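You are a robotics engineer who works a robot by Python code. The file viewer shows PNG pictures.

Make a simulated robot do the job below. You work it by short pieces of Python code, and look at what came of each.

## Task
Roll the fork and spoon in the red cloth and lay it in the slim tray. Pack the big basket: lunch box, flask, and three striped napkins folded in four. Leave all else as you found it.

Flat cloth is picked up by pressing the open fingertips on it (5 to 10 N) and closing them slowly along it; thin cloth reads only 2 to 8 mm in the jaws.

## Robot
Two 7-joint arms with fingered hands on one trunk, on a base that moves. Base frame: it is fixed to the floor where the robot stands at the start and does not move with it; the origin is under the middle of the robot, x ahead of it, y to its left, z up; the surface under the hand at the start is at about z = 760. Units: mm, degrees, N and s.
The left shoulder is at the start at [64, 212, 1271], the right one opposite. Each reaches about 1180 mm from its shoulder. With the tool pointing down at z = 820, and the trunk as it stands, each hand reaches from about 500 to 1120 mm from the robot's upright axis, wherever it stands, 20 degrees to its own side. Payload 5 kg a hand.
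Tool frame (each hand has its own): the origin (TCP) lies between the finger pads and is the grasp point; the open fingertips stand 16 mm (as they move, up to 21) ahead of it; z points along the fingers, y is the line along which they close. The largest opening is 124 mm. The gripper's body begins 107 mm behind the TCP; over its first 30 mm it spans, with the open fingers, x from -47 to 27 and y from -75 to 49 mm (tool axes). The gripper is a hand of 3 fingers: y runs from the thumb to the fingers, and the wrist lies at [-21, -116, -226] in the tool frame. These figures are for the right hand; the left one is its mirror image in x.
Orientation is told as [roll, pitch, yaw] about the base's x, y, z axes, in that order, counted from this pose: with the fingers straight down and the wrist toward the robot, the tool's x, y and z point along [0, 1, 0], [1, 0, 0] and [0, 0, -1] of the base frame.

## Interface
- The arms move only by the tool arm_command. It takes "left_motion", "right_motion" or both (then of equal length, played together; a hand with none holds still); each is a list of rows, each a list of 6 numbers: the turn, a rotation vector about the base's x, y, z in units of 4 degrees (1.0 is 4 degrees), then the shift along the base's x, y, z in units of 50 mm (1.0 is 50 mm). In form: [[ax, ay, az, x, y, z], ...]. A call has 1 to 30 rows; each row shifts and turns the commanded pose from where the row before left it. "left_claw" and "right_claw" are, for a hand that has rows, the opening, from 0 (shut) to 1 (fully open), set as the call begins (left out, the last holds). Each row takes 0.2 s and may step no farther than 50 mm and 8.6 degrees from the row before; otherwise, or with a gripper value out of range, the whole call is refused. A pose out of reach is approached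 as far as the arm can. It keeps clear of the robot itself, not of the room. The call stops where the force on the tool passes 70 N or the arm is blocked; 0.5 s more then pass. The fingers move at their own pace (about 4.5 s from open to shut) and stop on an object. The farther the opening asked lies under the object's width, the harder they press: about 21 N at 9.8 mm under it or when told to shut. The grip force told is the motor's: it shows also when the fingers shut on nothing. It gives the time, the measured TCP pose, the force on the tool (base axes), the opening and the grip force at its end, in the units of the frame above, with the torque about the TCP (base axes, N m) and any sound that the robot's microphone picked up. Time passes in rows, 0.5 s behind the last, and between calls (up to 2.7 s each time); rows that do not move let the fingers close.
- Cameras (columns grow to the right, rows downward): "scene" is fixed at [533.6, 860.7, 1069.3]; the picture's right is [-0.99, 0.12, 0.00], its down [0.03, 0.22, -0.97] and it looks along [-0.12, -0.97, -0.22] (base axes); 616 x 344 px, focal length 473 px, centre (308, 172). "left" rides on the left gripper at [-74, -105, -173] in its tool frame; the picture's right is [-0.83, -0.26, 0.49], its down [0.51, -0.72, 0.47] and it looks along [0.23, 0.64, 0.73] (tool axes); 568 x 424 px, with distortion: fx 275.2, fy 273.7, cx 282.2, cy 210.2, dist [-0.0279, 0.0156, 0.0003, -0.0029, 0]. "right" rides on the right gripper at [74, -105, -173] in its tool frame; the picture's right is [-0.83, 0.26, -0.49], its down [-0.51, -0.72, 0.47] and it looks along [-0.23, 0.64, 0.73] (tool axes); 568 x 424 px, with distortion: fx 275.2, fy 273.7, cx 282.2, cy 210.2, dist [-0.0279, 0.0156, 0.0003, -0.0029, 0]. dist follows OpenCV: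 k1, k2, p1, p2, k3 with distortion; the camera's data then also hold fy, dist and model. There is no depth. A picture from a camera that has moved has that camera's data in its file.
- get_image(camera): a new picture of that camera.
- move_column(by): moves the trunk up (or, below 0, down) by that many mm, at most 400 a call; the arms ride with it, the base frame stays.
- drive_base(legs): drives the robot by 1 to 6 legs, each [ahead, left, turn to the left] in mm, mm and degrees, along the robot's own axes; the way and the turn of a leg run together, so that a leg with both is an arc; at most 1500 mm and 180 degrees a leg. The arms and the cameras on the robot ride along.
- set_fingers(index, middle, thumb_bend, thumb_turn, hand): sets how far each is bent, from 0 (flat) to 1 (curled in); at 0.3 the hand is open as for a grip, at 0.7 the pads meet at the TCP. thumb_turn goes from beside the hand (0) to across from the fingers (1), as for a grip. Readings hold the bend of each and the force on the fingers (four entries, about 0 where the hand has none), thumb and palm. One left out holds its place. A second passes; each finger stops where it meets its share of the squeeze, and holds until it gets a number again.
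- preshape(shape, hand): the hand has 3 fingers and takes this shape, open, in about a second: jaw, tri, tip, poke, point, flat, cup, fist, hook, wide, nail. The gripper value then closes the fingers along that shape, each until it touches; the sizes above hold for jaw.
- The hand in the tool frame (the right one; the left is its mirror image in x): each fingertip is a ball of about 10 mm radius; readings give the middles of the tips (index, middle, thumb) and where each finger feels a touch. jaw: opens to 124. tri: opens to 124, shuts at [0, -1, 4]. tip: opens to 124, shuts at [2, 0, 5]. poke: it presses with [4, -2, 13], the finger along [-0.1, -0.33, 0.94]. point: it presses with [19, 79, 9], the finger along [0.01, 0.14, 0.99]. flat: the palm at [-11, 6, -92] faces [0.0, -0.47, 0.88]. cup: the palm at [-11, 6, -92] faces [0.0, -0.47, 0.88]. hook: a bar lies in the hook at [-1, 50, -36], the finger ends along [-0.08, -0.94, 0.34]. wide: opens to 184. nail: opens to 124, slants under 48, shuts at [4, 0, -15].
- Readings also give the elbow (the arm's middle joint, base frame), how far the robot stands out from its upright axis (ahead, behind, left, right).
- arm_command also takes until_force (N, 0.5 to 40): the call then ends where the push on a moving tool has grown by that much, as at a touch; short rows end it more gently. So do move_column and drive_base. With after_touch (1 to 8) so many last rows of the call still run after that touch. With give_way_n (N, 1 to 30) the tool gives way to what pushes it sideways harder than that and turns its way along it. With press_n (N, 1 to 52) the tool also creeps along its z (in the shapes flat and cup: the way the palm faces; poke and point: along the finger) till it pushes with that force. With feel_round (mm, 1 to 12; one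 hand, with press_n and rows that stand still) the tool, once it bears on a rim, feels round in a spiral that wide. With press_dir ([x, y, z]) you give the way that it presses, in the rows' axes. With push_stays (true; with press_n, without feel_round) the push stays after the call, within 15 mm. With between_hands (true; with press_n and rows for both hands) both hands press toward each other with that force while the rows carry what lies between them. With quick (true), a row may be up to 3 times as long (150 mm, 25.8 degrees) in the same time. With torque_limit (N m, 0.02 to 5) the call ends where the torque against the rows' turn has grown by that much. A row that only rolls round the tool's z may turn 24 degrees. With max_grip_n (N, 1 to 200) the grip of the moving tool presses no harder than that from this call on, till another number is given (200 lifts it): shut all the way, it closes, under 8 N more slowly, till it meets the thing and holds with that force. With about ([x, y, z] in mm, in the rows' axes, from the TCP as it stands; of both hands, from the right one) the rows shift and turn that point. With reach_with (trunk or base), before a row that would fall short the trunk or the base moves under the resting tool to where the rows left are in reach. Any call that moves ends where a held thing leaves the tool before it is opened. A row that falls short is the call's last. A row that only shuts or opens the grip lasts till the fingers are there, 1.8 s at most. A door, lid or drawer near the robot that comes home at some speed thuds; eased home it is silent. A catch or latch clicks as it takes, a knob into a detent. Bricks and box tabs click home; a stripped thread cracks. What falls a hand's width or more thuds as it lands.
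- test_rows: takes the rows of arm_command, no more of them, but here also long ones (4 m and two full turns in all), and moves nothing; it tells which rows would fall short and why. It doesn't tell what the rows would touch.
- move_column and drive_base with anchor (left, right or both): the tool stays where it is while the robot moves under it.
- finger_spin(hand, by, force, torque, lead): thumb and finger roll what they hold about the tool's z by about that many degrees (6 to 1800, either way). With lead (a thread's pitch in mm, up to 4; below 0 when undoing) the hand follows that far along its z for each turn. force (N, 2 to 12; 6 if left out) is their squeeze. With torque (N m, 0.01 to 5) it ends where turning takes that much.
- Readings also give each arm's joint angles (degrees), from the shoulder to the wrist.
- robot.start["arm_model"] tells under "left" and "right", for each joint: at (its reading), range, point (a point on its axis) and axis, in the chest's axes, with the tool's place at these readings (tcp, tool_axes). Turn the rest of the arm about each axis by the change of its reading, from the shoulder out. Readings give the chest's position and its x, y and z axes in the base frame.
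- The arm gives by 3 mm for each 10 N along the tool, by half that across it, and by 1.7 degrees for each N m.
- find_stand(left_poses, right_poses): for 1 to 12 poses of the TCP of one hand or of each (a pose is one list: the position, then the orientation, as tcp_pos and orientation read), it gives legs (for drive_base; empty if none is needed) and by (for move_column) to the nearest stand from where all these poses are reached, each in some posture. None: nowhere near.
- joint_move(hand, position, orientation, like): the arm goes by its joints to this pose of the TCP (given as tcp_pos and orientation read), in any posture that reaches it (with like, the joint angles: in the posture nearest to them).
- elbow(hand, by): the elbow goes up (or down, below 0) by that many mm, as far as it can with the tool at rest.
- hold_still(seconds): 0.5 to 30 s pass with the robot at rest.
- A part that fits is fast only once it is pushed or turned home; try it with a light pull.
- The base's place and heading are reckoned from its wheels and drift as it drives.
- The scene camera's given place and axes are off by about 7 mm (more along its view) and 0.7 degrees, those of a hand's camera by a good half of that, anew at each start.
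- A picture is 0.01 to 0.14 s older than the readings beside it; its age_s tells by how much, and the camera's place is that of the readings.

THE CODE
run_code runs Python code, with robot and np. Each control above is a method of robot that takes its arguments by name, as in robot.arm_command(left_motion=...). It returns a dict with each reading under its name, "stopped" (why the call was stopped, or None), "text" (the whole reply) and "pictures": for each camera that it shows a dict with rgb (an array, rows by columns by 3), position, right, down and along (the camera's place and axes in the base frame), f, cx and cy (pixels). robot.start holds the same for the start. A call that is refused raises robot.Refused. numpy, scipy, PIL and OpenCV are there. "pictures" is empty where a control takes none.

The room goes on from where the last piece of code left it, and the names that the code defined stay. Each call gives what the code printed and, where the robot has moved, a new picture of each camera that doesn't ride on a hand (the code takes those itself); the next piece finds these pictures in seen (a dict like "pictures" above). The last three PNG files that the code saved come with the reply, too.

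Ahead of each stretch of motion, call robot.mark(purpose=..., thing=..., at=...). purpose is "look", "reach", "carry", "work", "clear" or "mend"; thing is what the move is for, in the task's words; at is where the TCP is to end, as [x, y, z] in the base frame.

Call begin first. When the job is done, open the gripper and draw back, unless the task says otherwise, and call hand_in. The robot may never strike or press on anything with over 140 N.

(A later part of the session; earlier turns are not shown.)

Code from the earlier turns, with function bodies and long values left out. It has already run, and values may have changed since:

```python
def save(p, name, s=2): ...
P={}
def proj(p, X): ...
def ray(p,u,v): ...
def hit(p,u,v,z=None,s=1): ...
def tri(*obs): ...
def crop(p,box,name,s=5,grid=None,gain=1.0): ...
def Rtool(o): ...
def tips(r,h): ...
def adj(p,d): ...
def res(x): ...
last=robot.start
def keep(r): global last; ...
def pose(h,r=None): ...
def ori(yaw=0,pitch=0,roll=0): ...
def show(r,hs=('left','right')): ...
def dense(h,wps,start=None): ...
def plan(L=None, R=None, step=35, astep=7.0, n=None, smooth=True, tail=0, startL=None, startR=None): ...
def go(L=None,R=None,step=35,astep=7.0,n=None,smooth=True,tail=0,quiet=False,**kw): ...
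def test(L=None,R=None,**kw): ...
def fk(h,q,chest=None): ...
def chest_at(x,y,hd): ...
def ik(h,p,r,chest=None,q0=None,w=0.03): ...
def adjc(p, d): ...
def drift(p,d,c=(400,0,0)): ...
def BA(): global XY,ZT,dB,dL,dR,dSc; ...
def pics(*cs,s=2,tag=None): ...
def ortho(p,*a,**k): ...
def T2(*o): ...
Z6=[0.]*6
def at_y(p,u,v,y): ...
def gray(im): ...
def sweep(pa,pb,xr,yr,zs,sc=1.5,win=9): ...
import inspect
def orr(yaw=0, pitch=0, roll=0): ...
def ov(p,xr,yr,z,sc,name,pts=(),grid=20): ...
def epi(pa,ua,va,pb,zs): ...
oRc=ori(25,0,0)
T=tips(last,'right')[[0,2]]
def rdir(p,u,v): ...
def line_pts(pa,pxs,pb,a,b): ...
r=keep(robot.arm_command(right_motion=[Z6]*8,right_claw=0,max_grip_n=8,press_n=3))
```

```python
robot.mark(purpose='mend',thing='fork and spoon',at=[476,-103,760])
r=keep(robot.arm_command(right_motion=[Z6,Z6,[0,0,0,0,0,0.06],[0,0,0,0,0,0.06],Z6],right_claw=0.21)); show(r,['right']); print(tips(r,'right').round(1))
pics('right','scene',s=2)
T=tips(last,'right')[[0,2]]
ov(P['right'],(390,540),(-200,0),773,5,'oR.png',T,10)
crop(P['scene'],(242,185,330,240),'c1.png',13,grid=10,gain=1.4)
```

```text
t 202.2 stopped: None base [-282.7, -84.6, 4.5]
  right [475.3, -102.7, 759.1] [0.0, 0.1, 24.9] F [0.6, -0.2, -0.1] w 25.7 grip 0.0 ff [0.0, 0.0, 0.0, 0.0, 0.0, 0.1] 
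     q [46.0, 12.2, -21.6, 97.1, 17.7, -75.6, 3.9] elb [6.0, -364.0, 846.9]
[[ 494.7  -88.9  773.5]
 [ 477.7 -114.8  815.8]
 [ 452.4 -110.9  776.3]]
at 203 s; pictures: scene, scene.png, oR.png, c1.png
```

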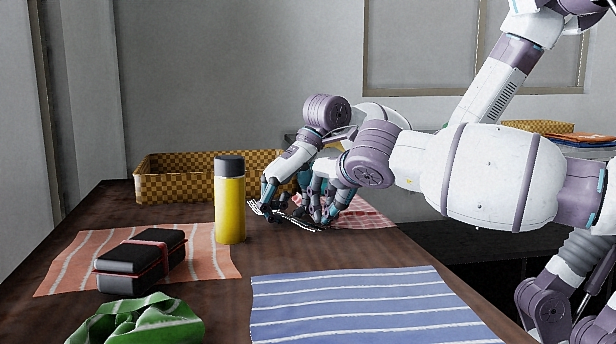

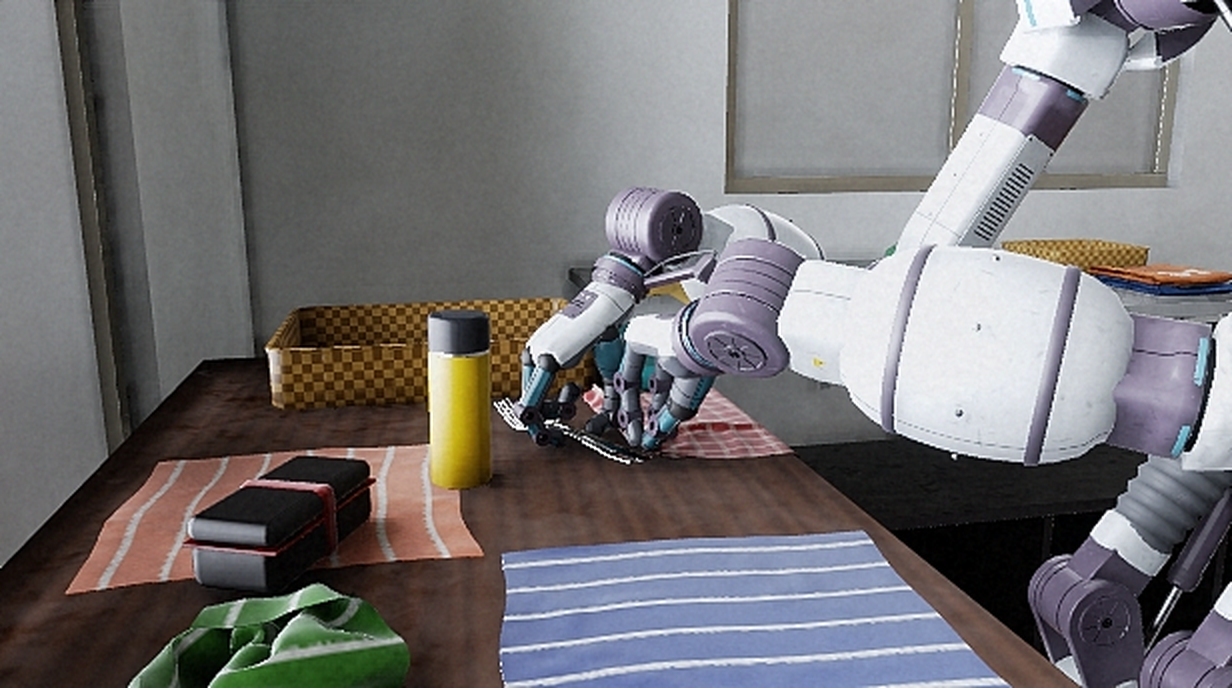

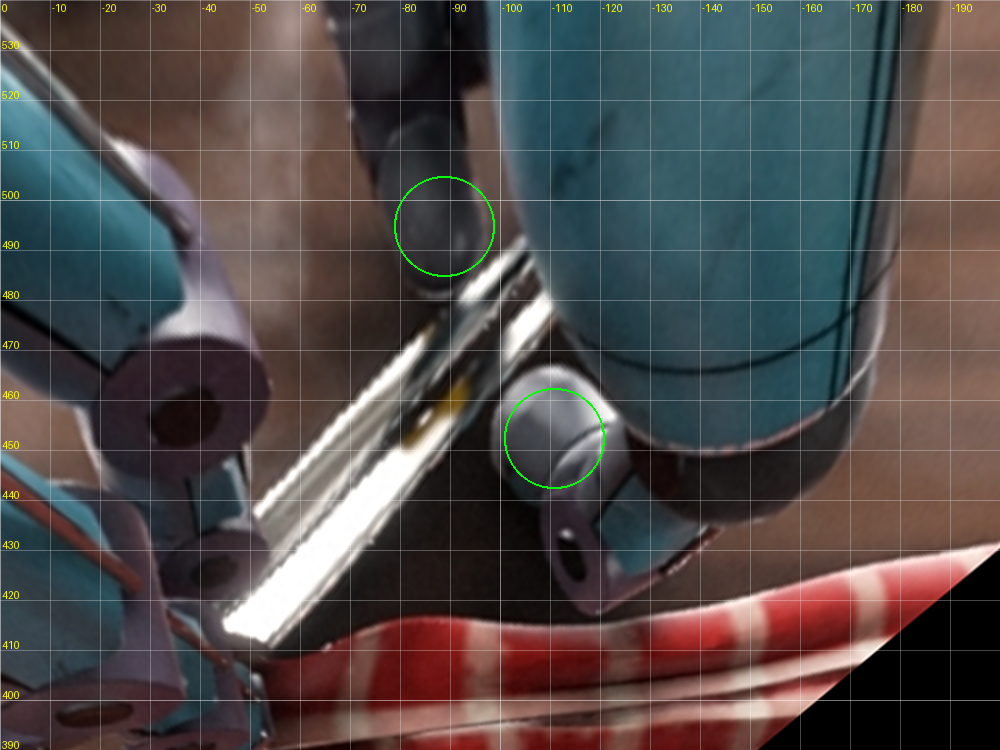

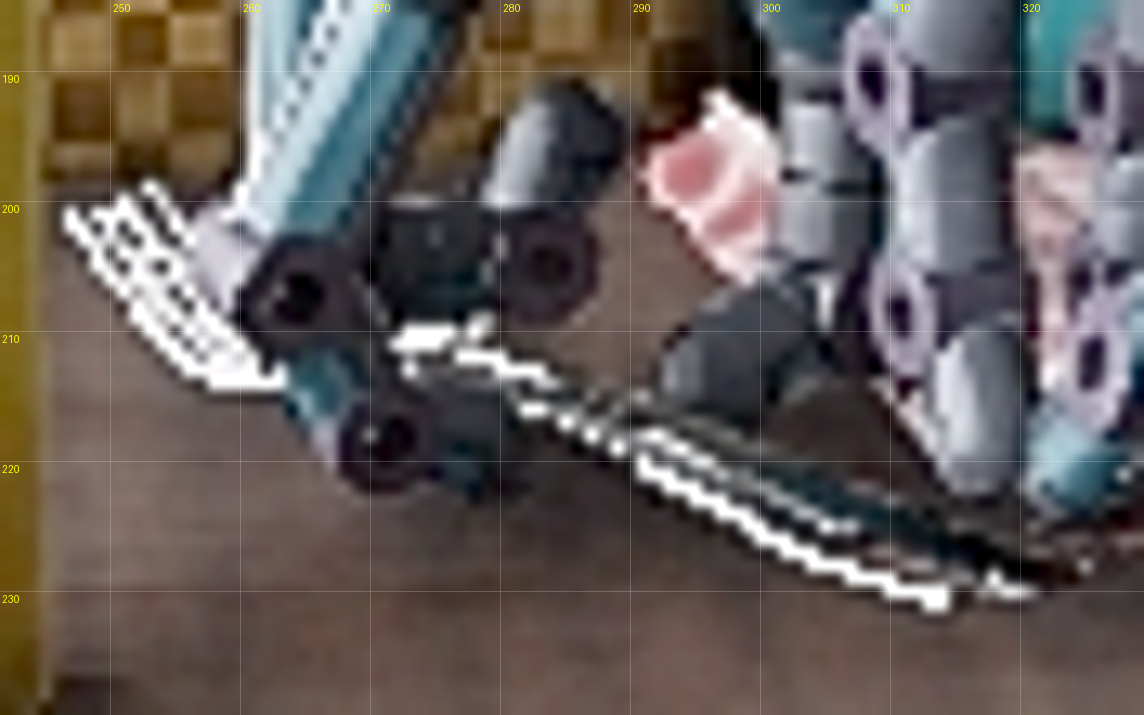

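```python
r=keep(robot.arm_command(right_motion=[Z6]*7,right_claw=0,max_grip_n=6)); show(r,['right']); print(tips(r,'right').round(1))
pics('right','scene',s=0)
crop(P['right'],(150,190,330,330),'c2.png',6,gain=1.3)
crop(P['scene'],(242,185,330,240),'c1.png',13,grid=10,gain=1.4)
```

```text
t 206.2 stopped: None base [-282.7, -84.6, 4.5]
  right [475.4, -102.7, 759.4] [0.0, 0.1, 24.9] F [0.5, -0.2, 0.4] w 5.2 grip 5.9 ff [3.5, 0.1, 0.1, 0.1, 3.6, 0.0] 
     q [46.1, 12.2, -21.6, 97.1, 17.7, -75.6, 3.9] elb [6.0, -364.0, 846.9]
[[ 481.9  -93.2  774. ]
 [ 478.2 -114.5  830.8]
 [ 459.7 -106.3  776.7]]
at 206 s; pictures: scene, c2.png, c1.png
```

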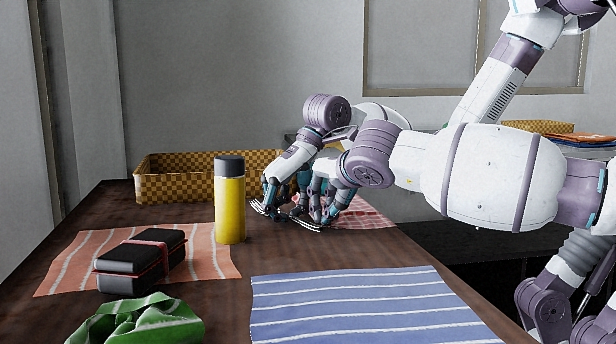

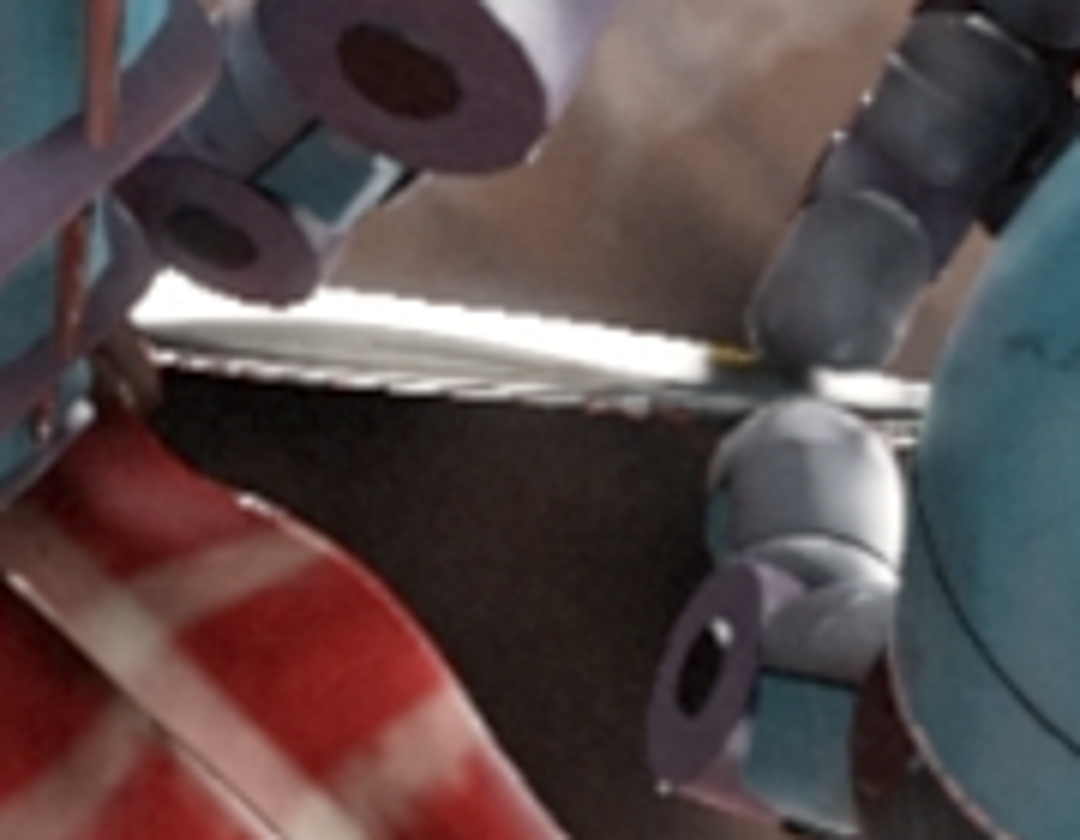

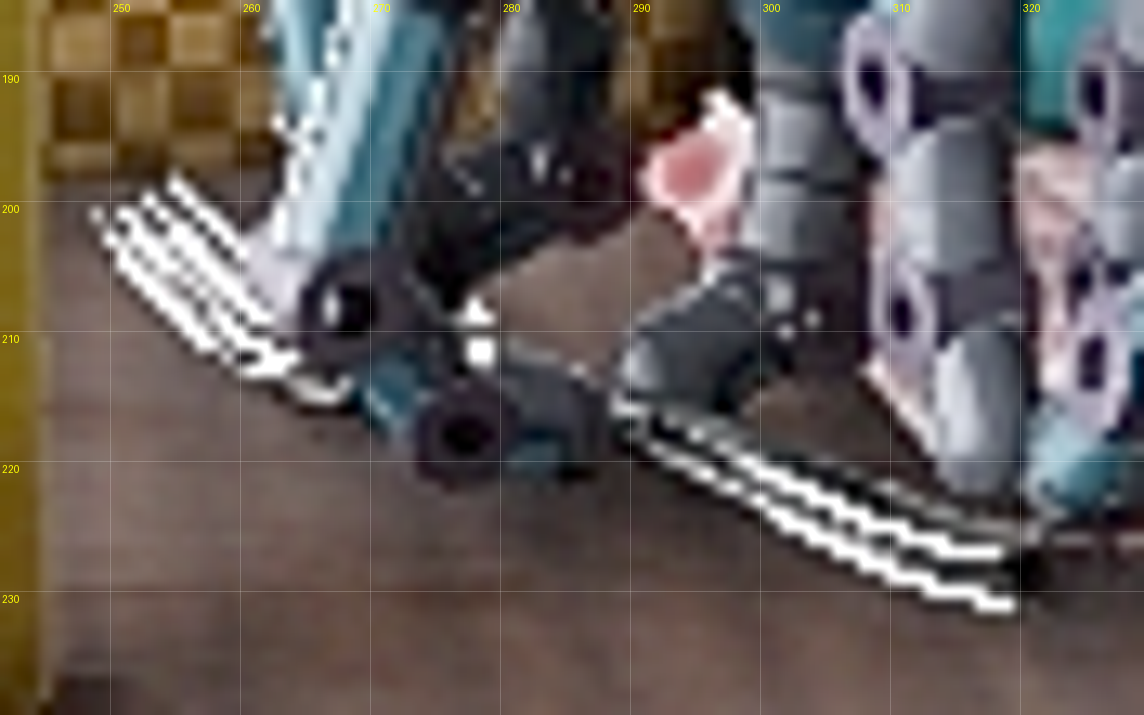

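```python
robot.mark(purpose='carry',thing='fork and spoon',at=[472,-140,770])
r=go(R=[((476,-110,764),ori(17,0,0)),((470,-145,771),ori(-10,0,0))],step=7,astep=4,tail=1)
pics('right','scene',s=2)
crop(P['scene'],(242,185,330,240),'c1.png',13,grid=10,gain=1.4)
```

```text
t 208.4 stopped: None base [-282.7, -84.6, 4.5]
  right [470.3, -145.2, 771.3] [0.2, -0.1, -9.8] F [0.2, 0.0, -0.3] w 4.9 grip 5.8 ff [4.1, 0.0, 0.0, 0.0, 3.6, 0.0] 
     q [45.2, 12.8, -24.8, 101.4, -2.8, -86.0, 39.2] elb [-0.9, -367.0, 844.9]
at 209 s; pictures: scene, right.png, scene.png, c1.png
```

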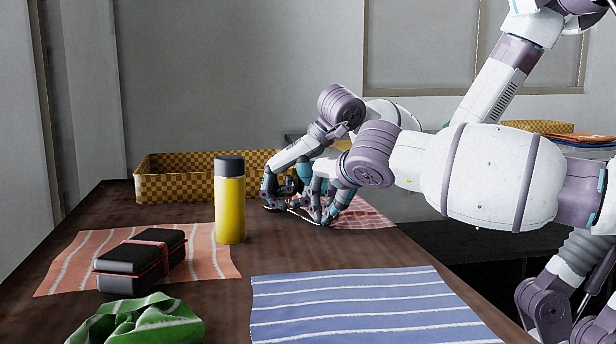

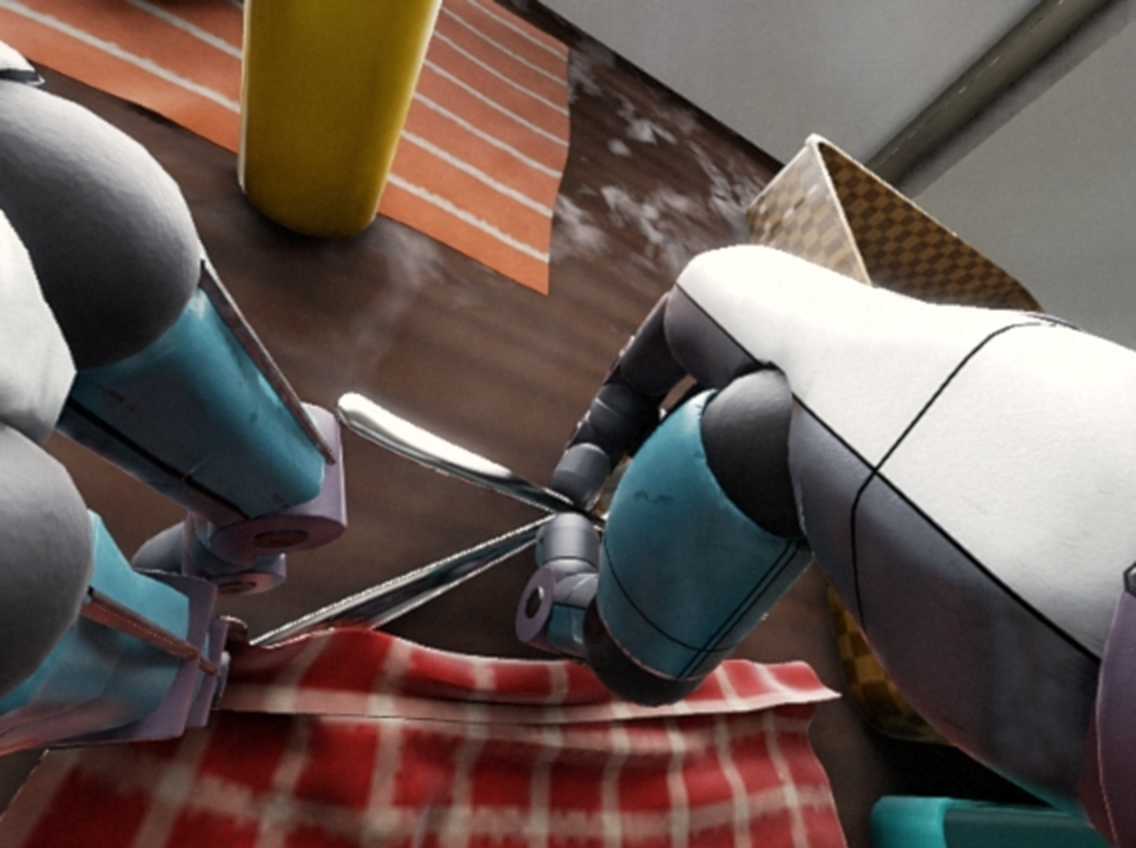

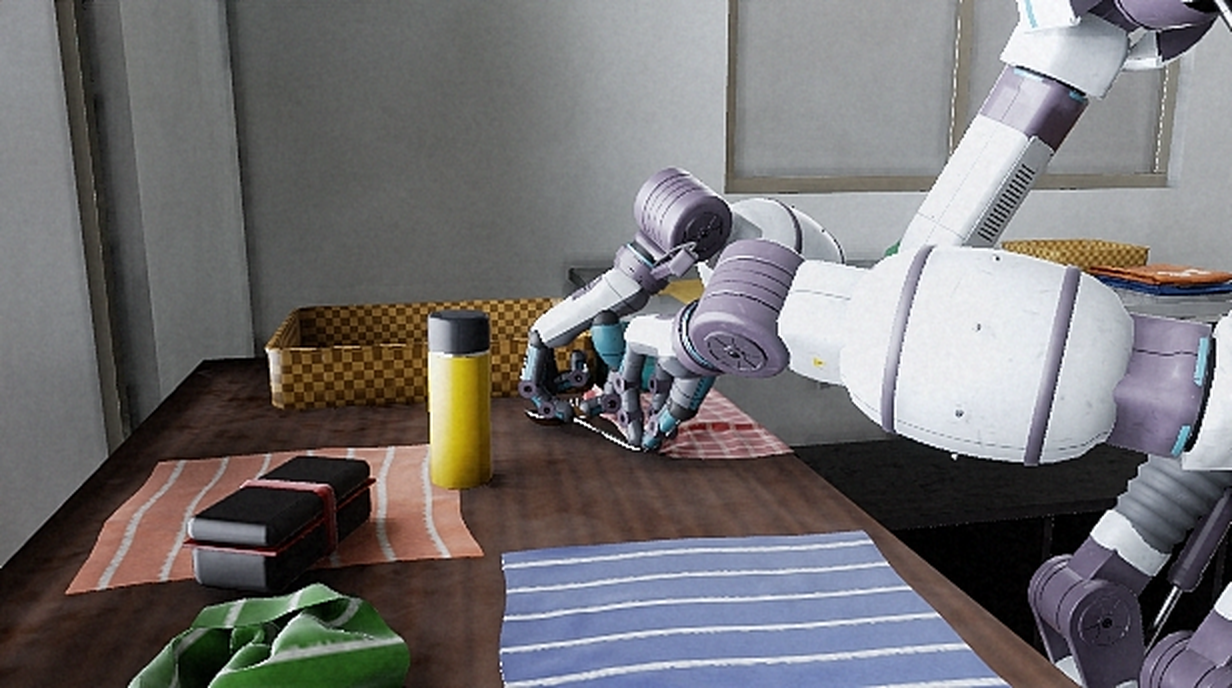

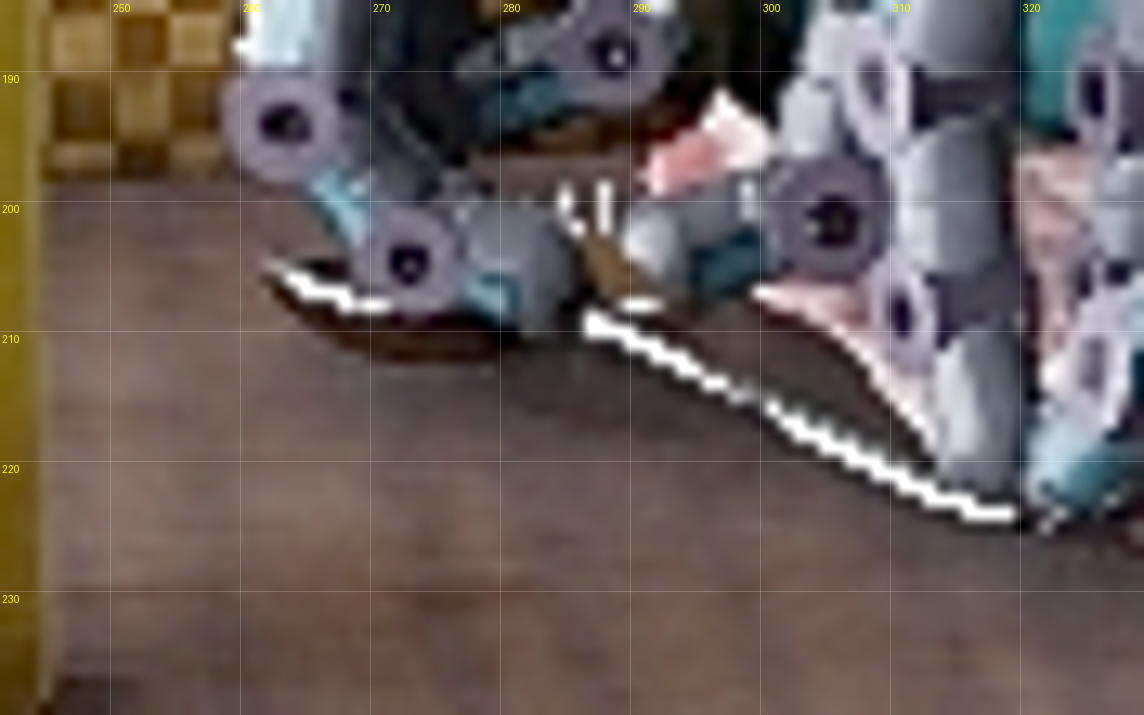

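```python
tp=tips(last,'right'); c=(tp[0]+tp[2])/2; print(c)
for z in range(785,825,5):
    q=hit(P['right'],341,402,z,2); print(z,q.round(0),np.linalg.norm(q-c).round(0),(np.array(proj(P['scene'],q))).round(1))
print('spoon end',T2((P['right'],252,643),(P['scene'],640,448)))
print('spoon tip',hit(P['scene'],262,204.5,778),hit(P['scene'],273,212,762))
pics('left',s=2)
ov(P['right'],(300,540),(-300,0),766,3.5,'oR.png',T,20)
```

```text
[ 469.03300683 -140.62273257  787.11157333]
785 [479. -53. 785.] 88.0 [287.3 217.6]
790 [476. -53. 790.] 88.0 [288.8 215.2]
795 [473. -53. 795.] 88.0 [290.3 212.7]
800 [469. -53. 800.] 88.0 [291.9 210.2]
805 [466. -54. 805.] 89.0 [293.4 207.8]
810 [463. -54. 810.] 90.0 [294.9 205.3]
815 [460. -54. 815.] 92.0 [296.5 202.8]
820 [457. -54. 820.] 93.0 [298.  200.3]
spoon end (array([409.7, -57.8, 766.8]), array([1.6, 1.6]))
spoon tip [ 526.26095784 -180.71596288  778.        ] [ 502.01303353 -171.85595752  762.        ]
at 212 s; pictures: left.png, oR.png
```

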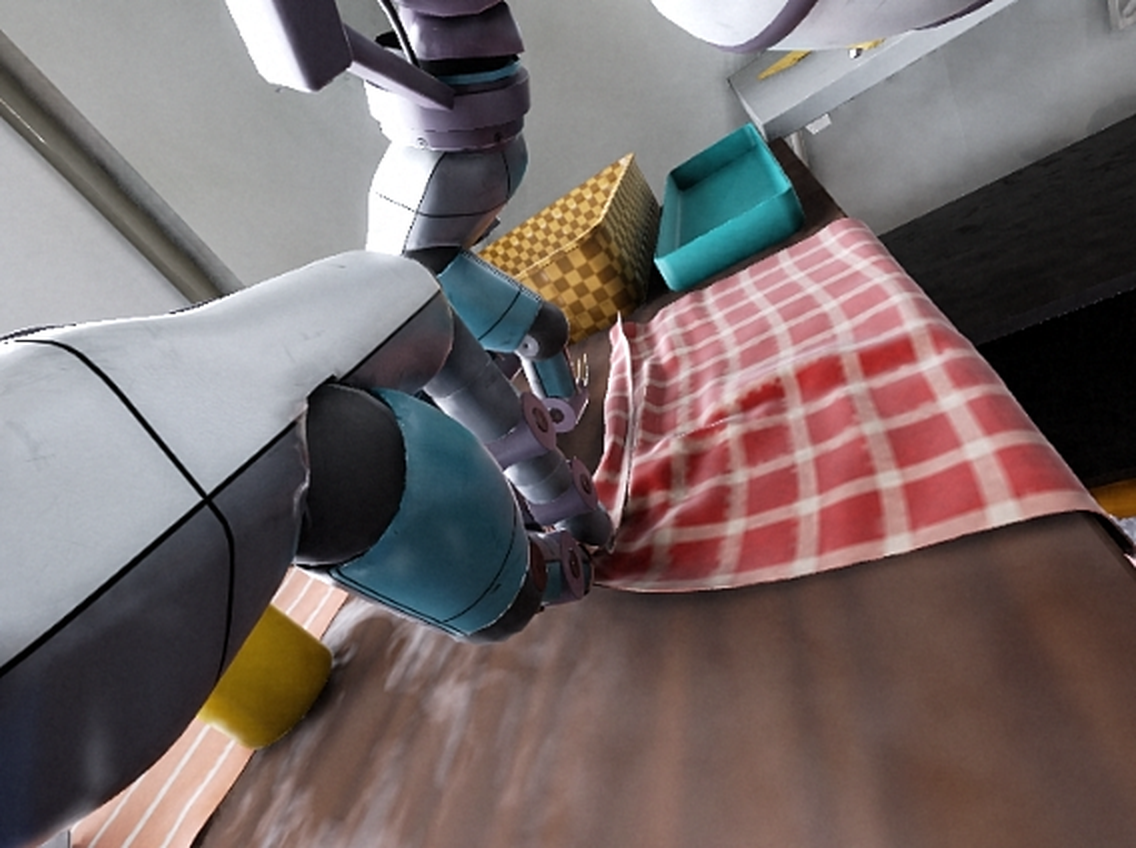

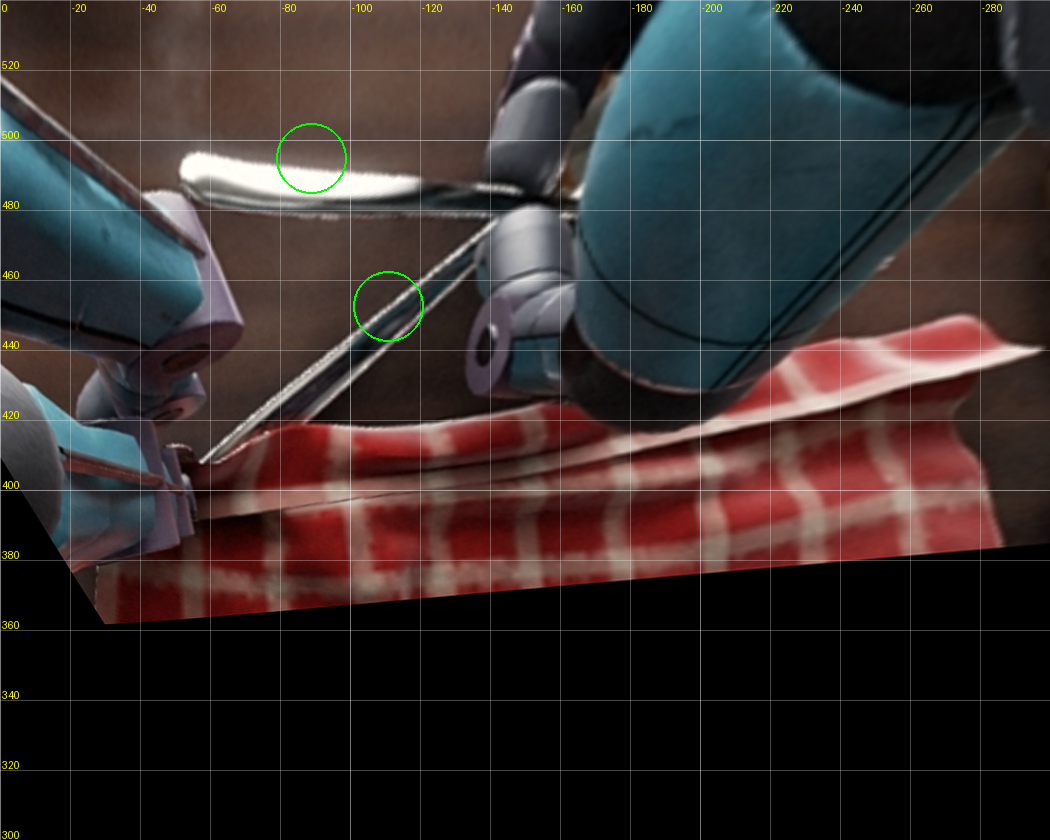

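```python
robot.mark(purpose='carry',thing='fork',at=[345,-154,772])
r=go(R=[((466,-158,796),ori(-6,0,0)),((435,-172,808),ori(-3,0,0)),((385,-174,806),ori(-1,0,0)),((350,-158,785),ori(0,0,0))],step=[9,14,16,12],tail=1,max_grip_n=8)
pics('left','right','scene',s=2)
```

```text
t 214.7 stopped: None base [-282.7, -84.6, 4.5]
  right [349.8, -158.6, 784.8] [-0.2, 0.0, 0.0] F [0.6, 0.1, -1.0] w 3.1 grip 8.0 ff [6.1, 0.1, 0.0, 0.1, 6.1, 0.0] 
     q [34.2, 19.4, -25.0, 119.8, 1.9, -88.7, 34.4] elb [-85.0, -427.9, 828.0]
at 216 s; pictures: scene, left.png, right.png, scene.png
```

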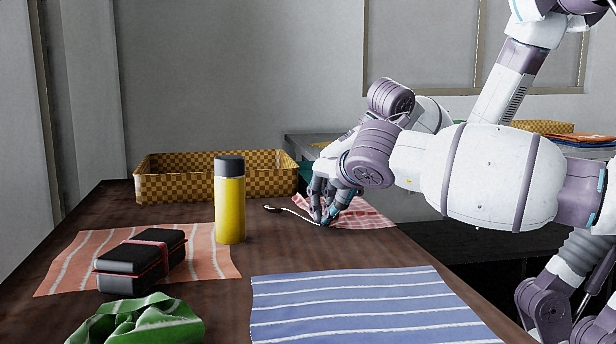

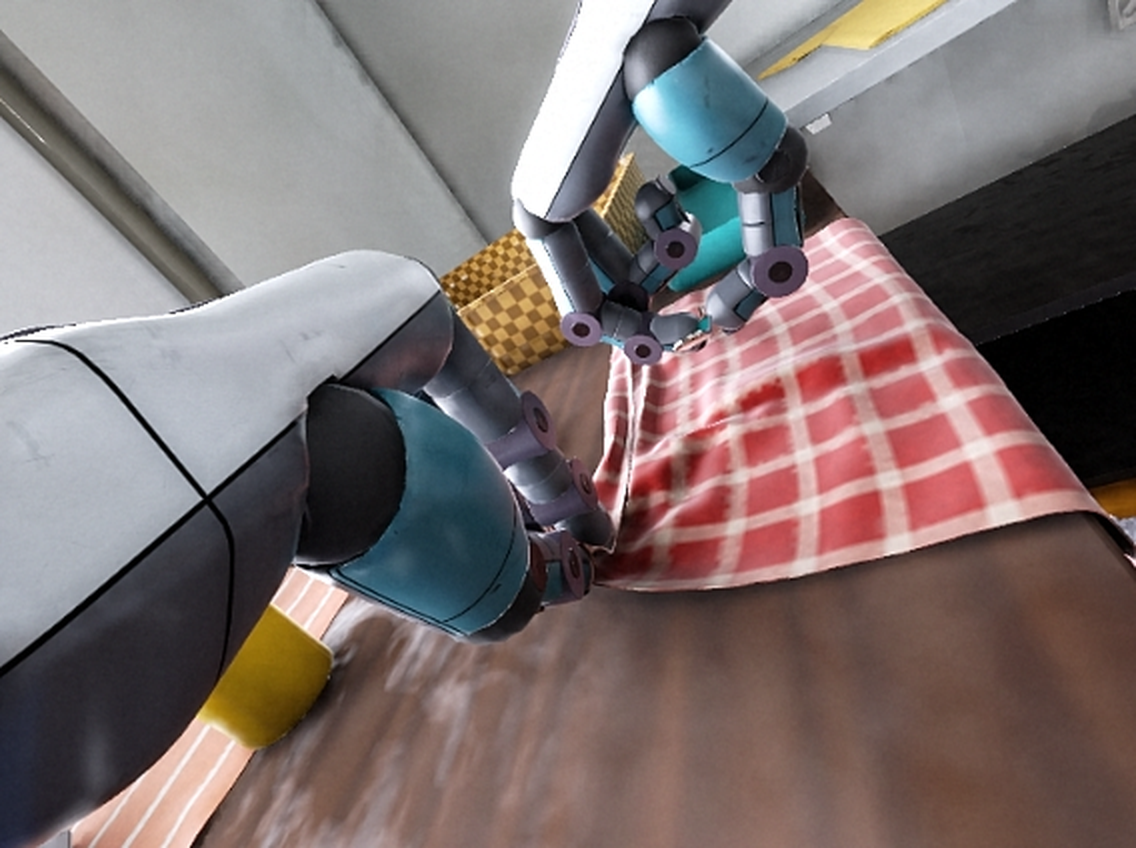

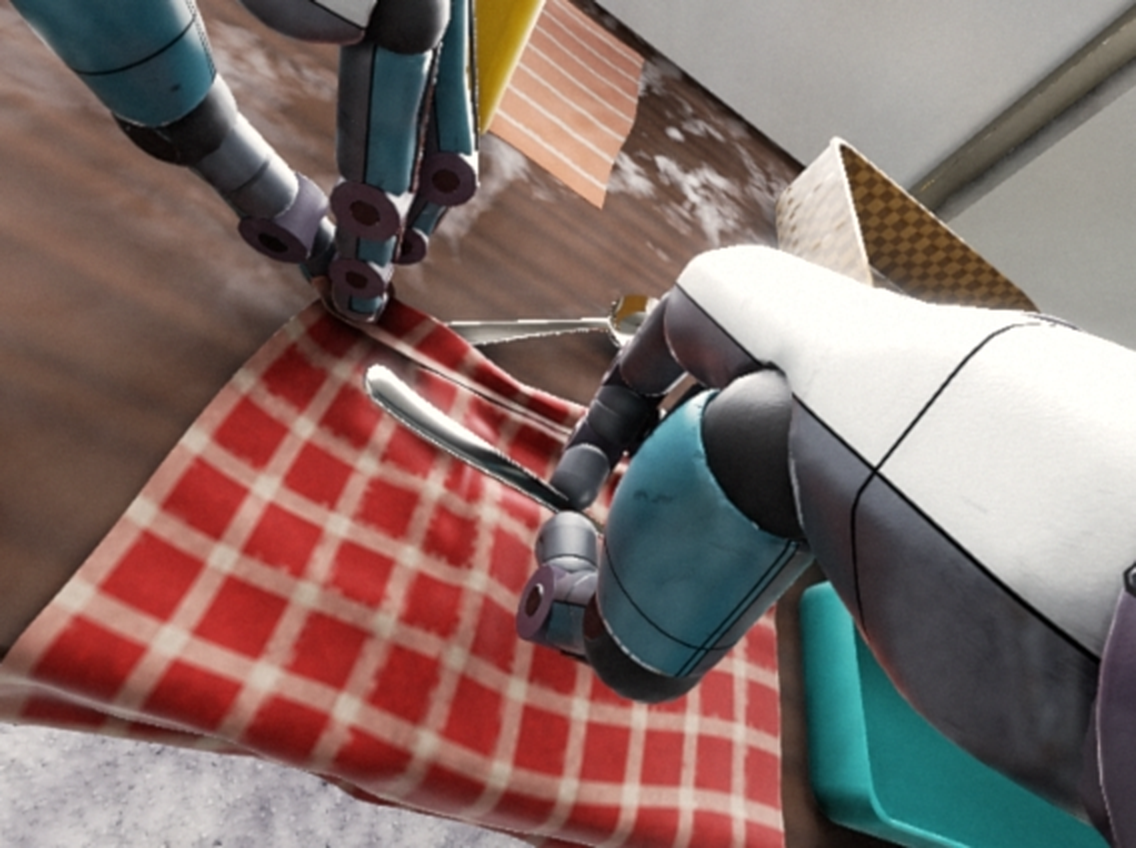

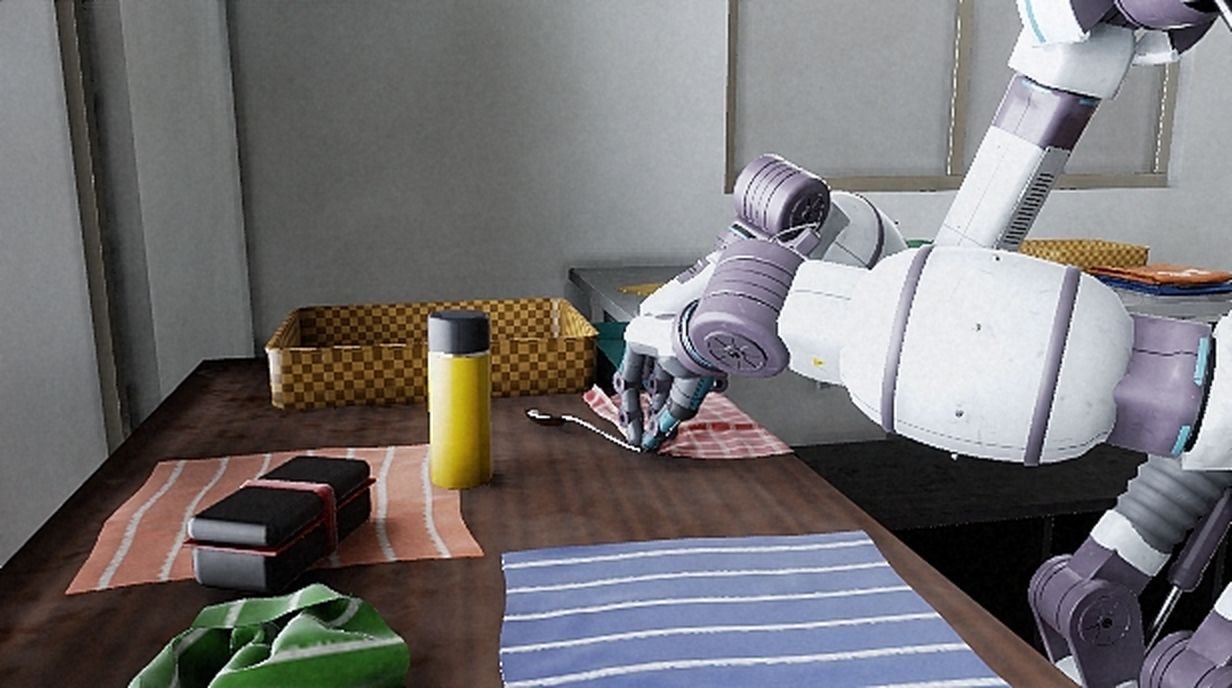

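```python
tp=tips(last,'right'); c=(tp[0]+tp[2])/2; print(c)
e,err=T2((P['right'],372,370),(P['left'],706,324)); print(e,err,np.linalg.norm(e-c), np.degrees(np.arctan2(c[0]-e[0],e[1]-c[1])))
crop(P['left'],(310,135,390,195),'c1.png',12,grid=10)
ov(P['right'],(230,540),(-310,40),764,3,'oR.png',tp[[0,2]])
```

```text
[ 347.45       -154.29417547  800.78506725]
[327.3 -73.  836.9] [3.7 3.7] 91.20884733710749 13.921067691272102
at 216 s; pictures: c1.png, oR.png
```

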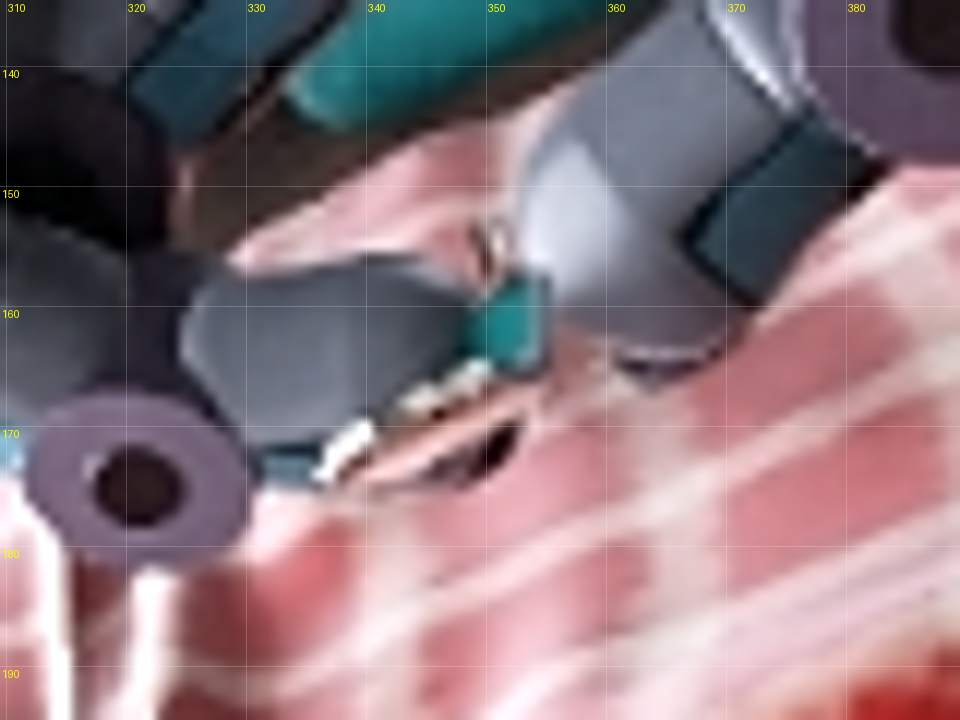

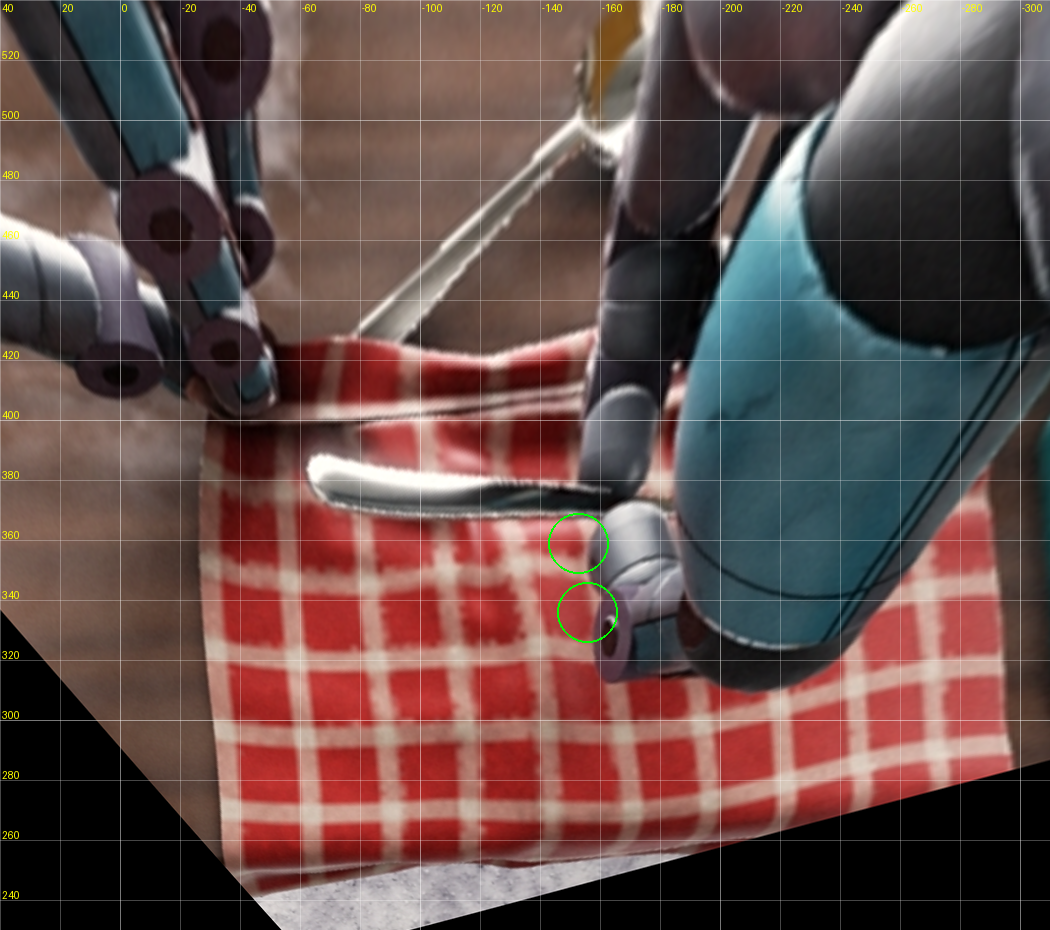

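```python
r=go(R=[((347,-156,760),ori(-8,0,0))],step=6,astep=2,tail=1)
robot.mark(purpose='clear',thing='fork',at=[360,-160,810])
r=keep(robot.arm_command(right_motion=[Z6]*3,right_claw=0.2))
r=go(R=[((348,-156,790),ori(-8,0,0)),((400,-160,822),ori(10,0,0))],step=[12,22],tail=1)
pics('left','right','scene',s=2)
ov(P['right'],(230,560),(-310,40),766,3,'oR.png')
```

```text
t 218.8 stopped: None base [-282.7, -84.6, 4.5]
  right [346.6, -156.2, 759.8] [0.1, 0.1, -8.2] F [0.1, 0.0, -0.1] w 3.1 grip 7.9 ff [6.4, 0.1, 0.0, 0.0, 6.2, 0.0] 
     q [32.2, 16.5, -25.3, 117.8, -5.1, -89.2, 40.4] elb [-101.0, -405.1, 818.0]
t 222.0 stopped: None base [-282.7, -84.6, 4.5]
  right [400.3, -160.0, 821.6] [0.0, -0.1, 9.9] F [0.4, 0.4, -0.3] w 24.2 grip 0.2 ff [0.0, 0.0, 0.0, 0.1, 0.0, 0.1] 
     q [41.4, 20.8, -23.2, 115.5, 12.8, -87.2, 24.7] elb [-29.9, -435.9, 849.0]
at 223 s; pictures: scene, right.png, scene.png, oR.png
```

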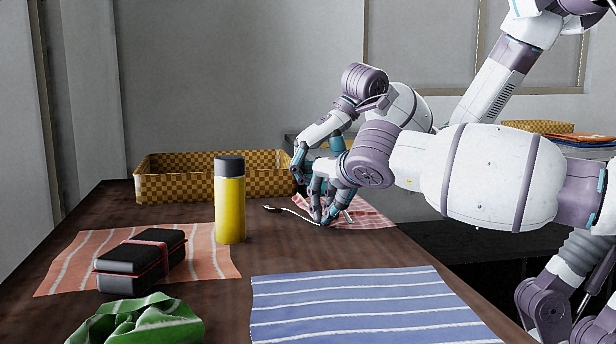

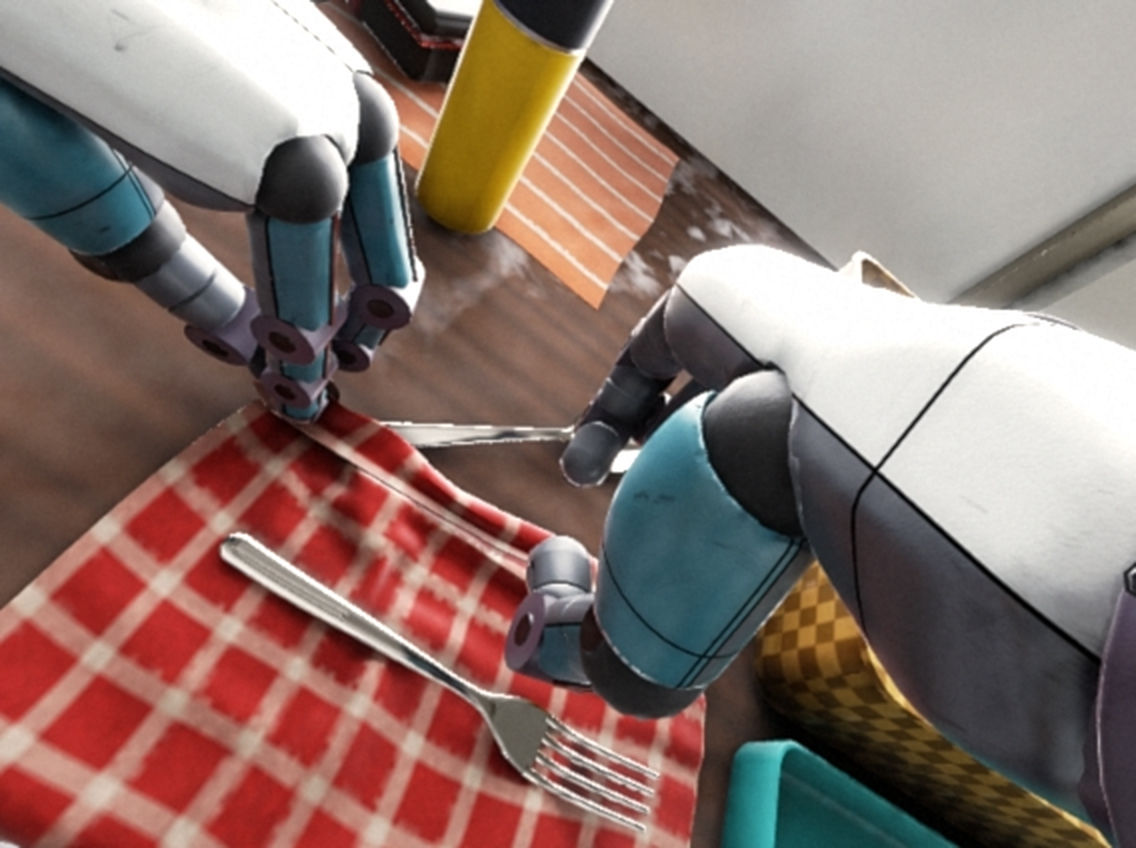

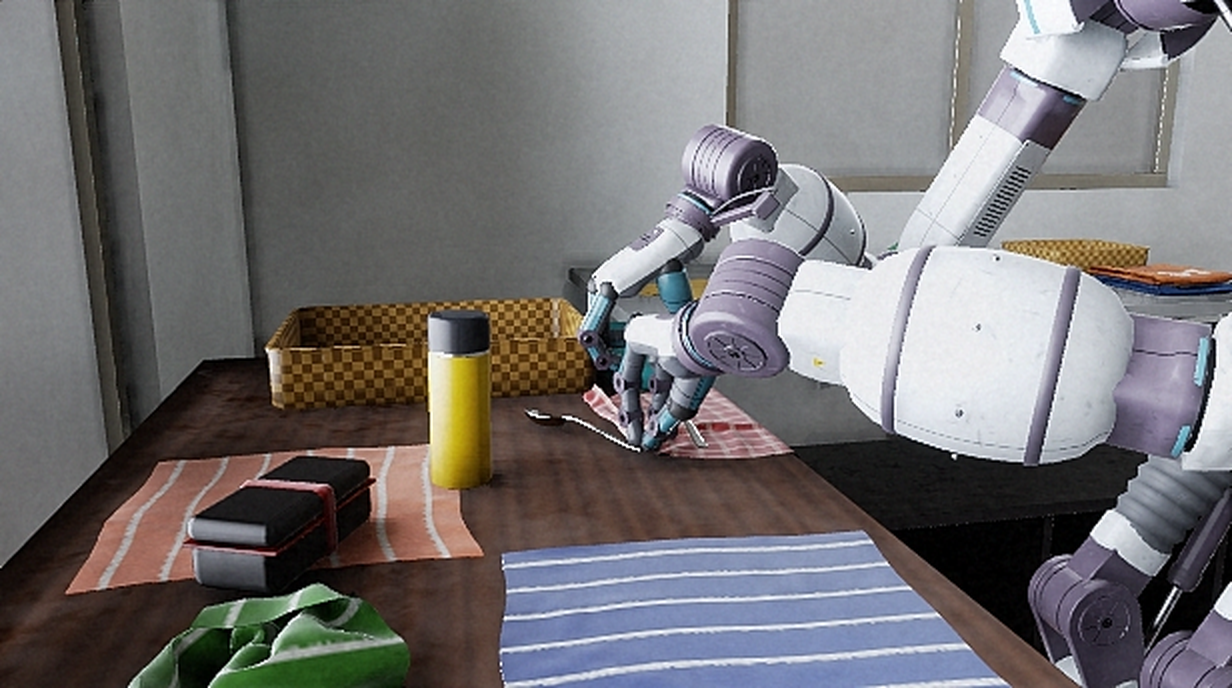

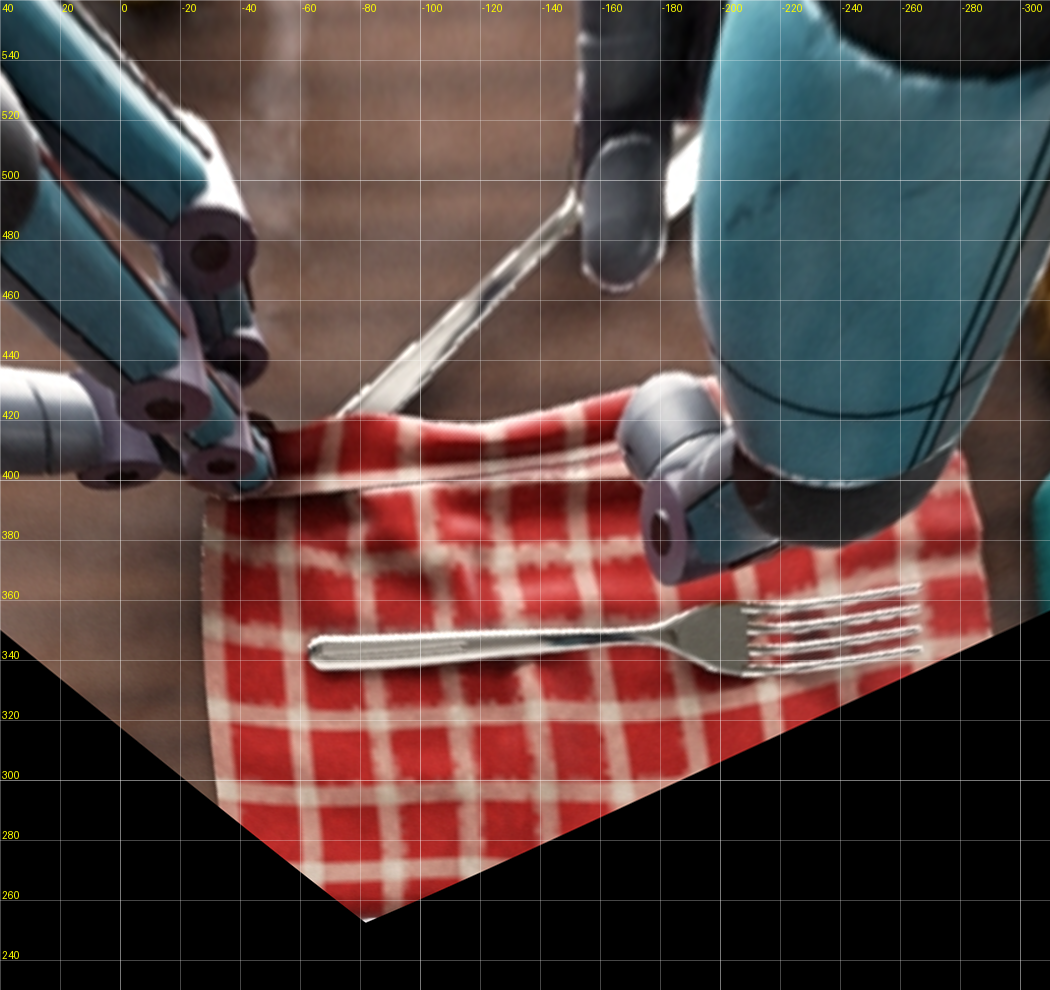

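```python
robot.mark(purpose='reach',thing='spoon',at=[475,-132,758])
oRs=ori(32,0,0)
r=go(R=[((460,-138,815),ori(28,0,0)),((475,-132,782),oRs)],step=[22,14],tail=1)
pics('right','scene',s=0)
tp=tips(last,'right'); print(tp.round(1))
ov(P['right'],(400,550),(-220,-20),774.5,5,'oR.png',tp[[0,2]],10)
crop(P['scene'],(252,185,330,235),'c1.png',13,grid=10,gain=1.4)
save(P['right'],'right.png',2)
```

```text
t 224.7 stopped: None base [-282.7, -84.6, 4.5]
  right [475.2, -131.8, 782.2] [-0.2, 0.1, 31.9] F [0.4, -0.3, -0.4] w 24.2 grip 0.0 ff [0.0, 0.0, 0.0, 0.0, 0.0, 0.0] 
     q [49.7, 21.5, -26.5, 98.6, 29.8, -74.1, 2.4] elb [27.8, -434.0, 878.0]
[[ 492.7 -116.4  796.3]
 [ 477.9 -144.3  839.3]
 [ 454.8 -141.4  797.2]]
at 225 s; pictures: scene, oR.png, c1.png, right.png
```

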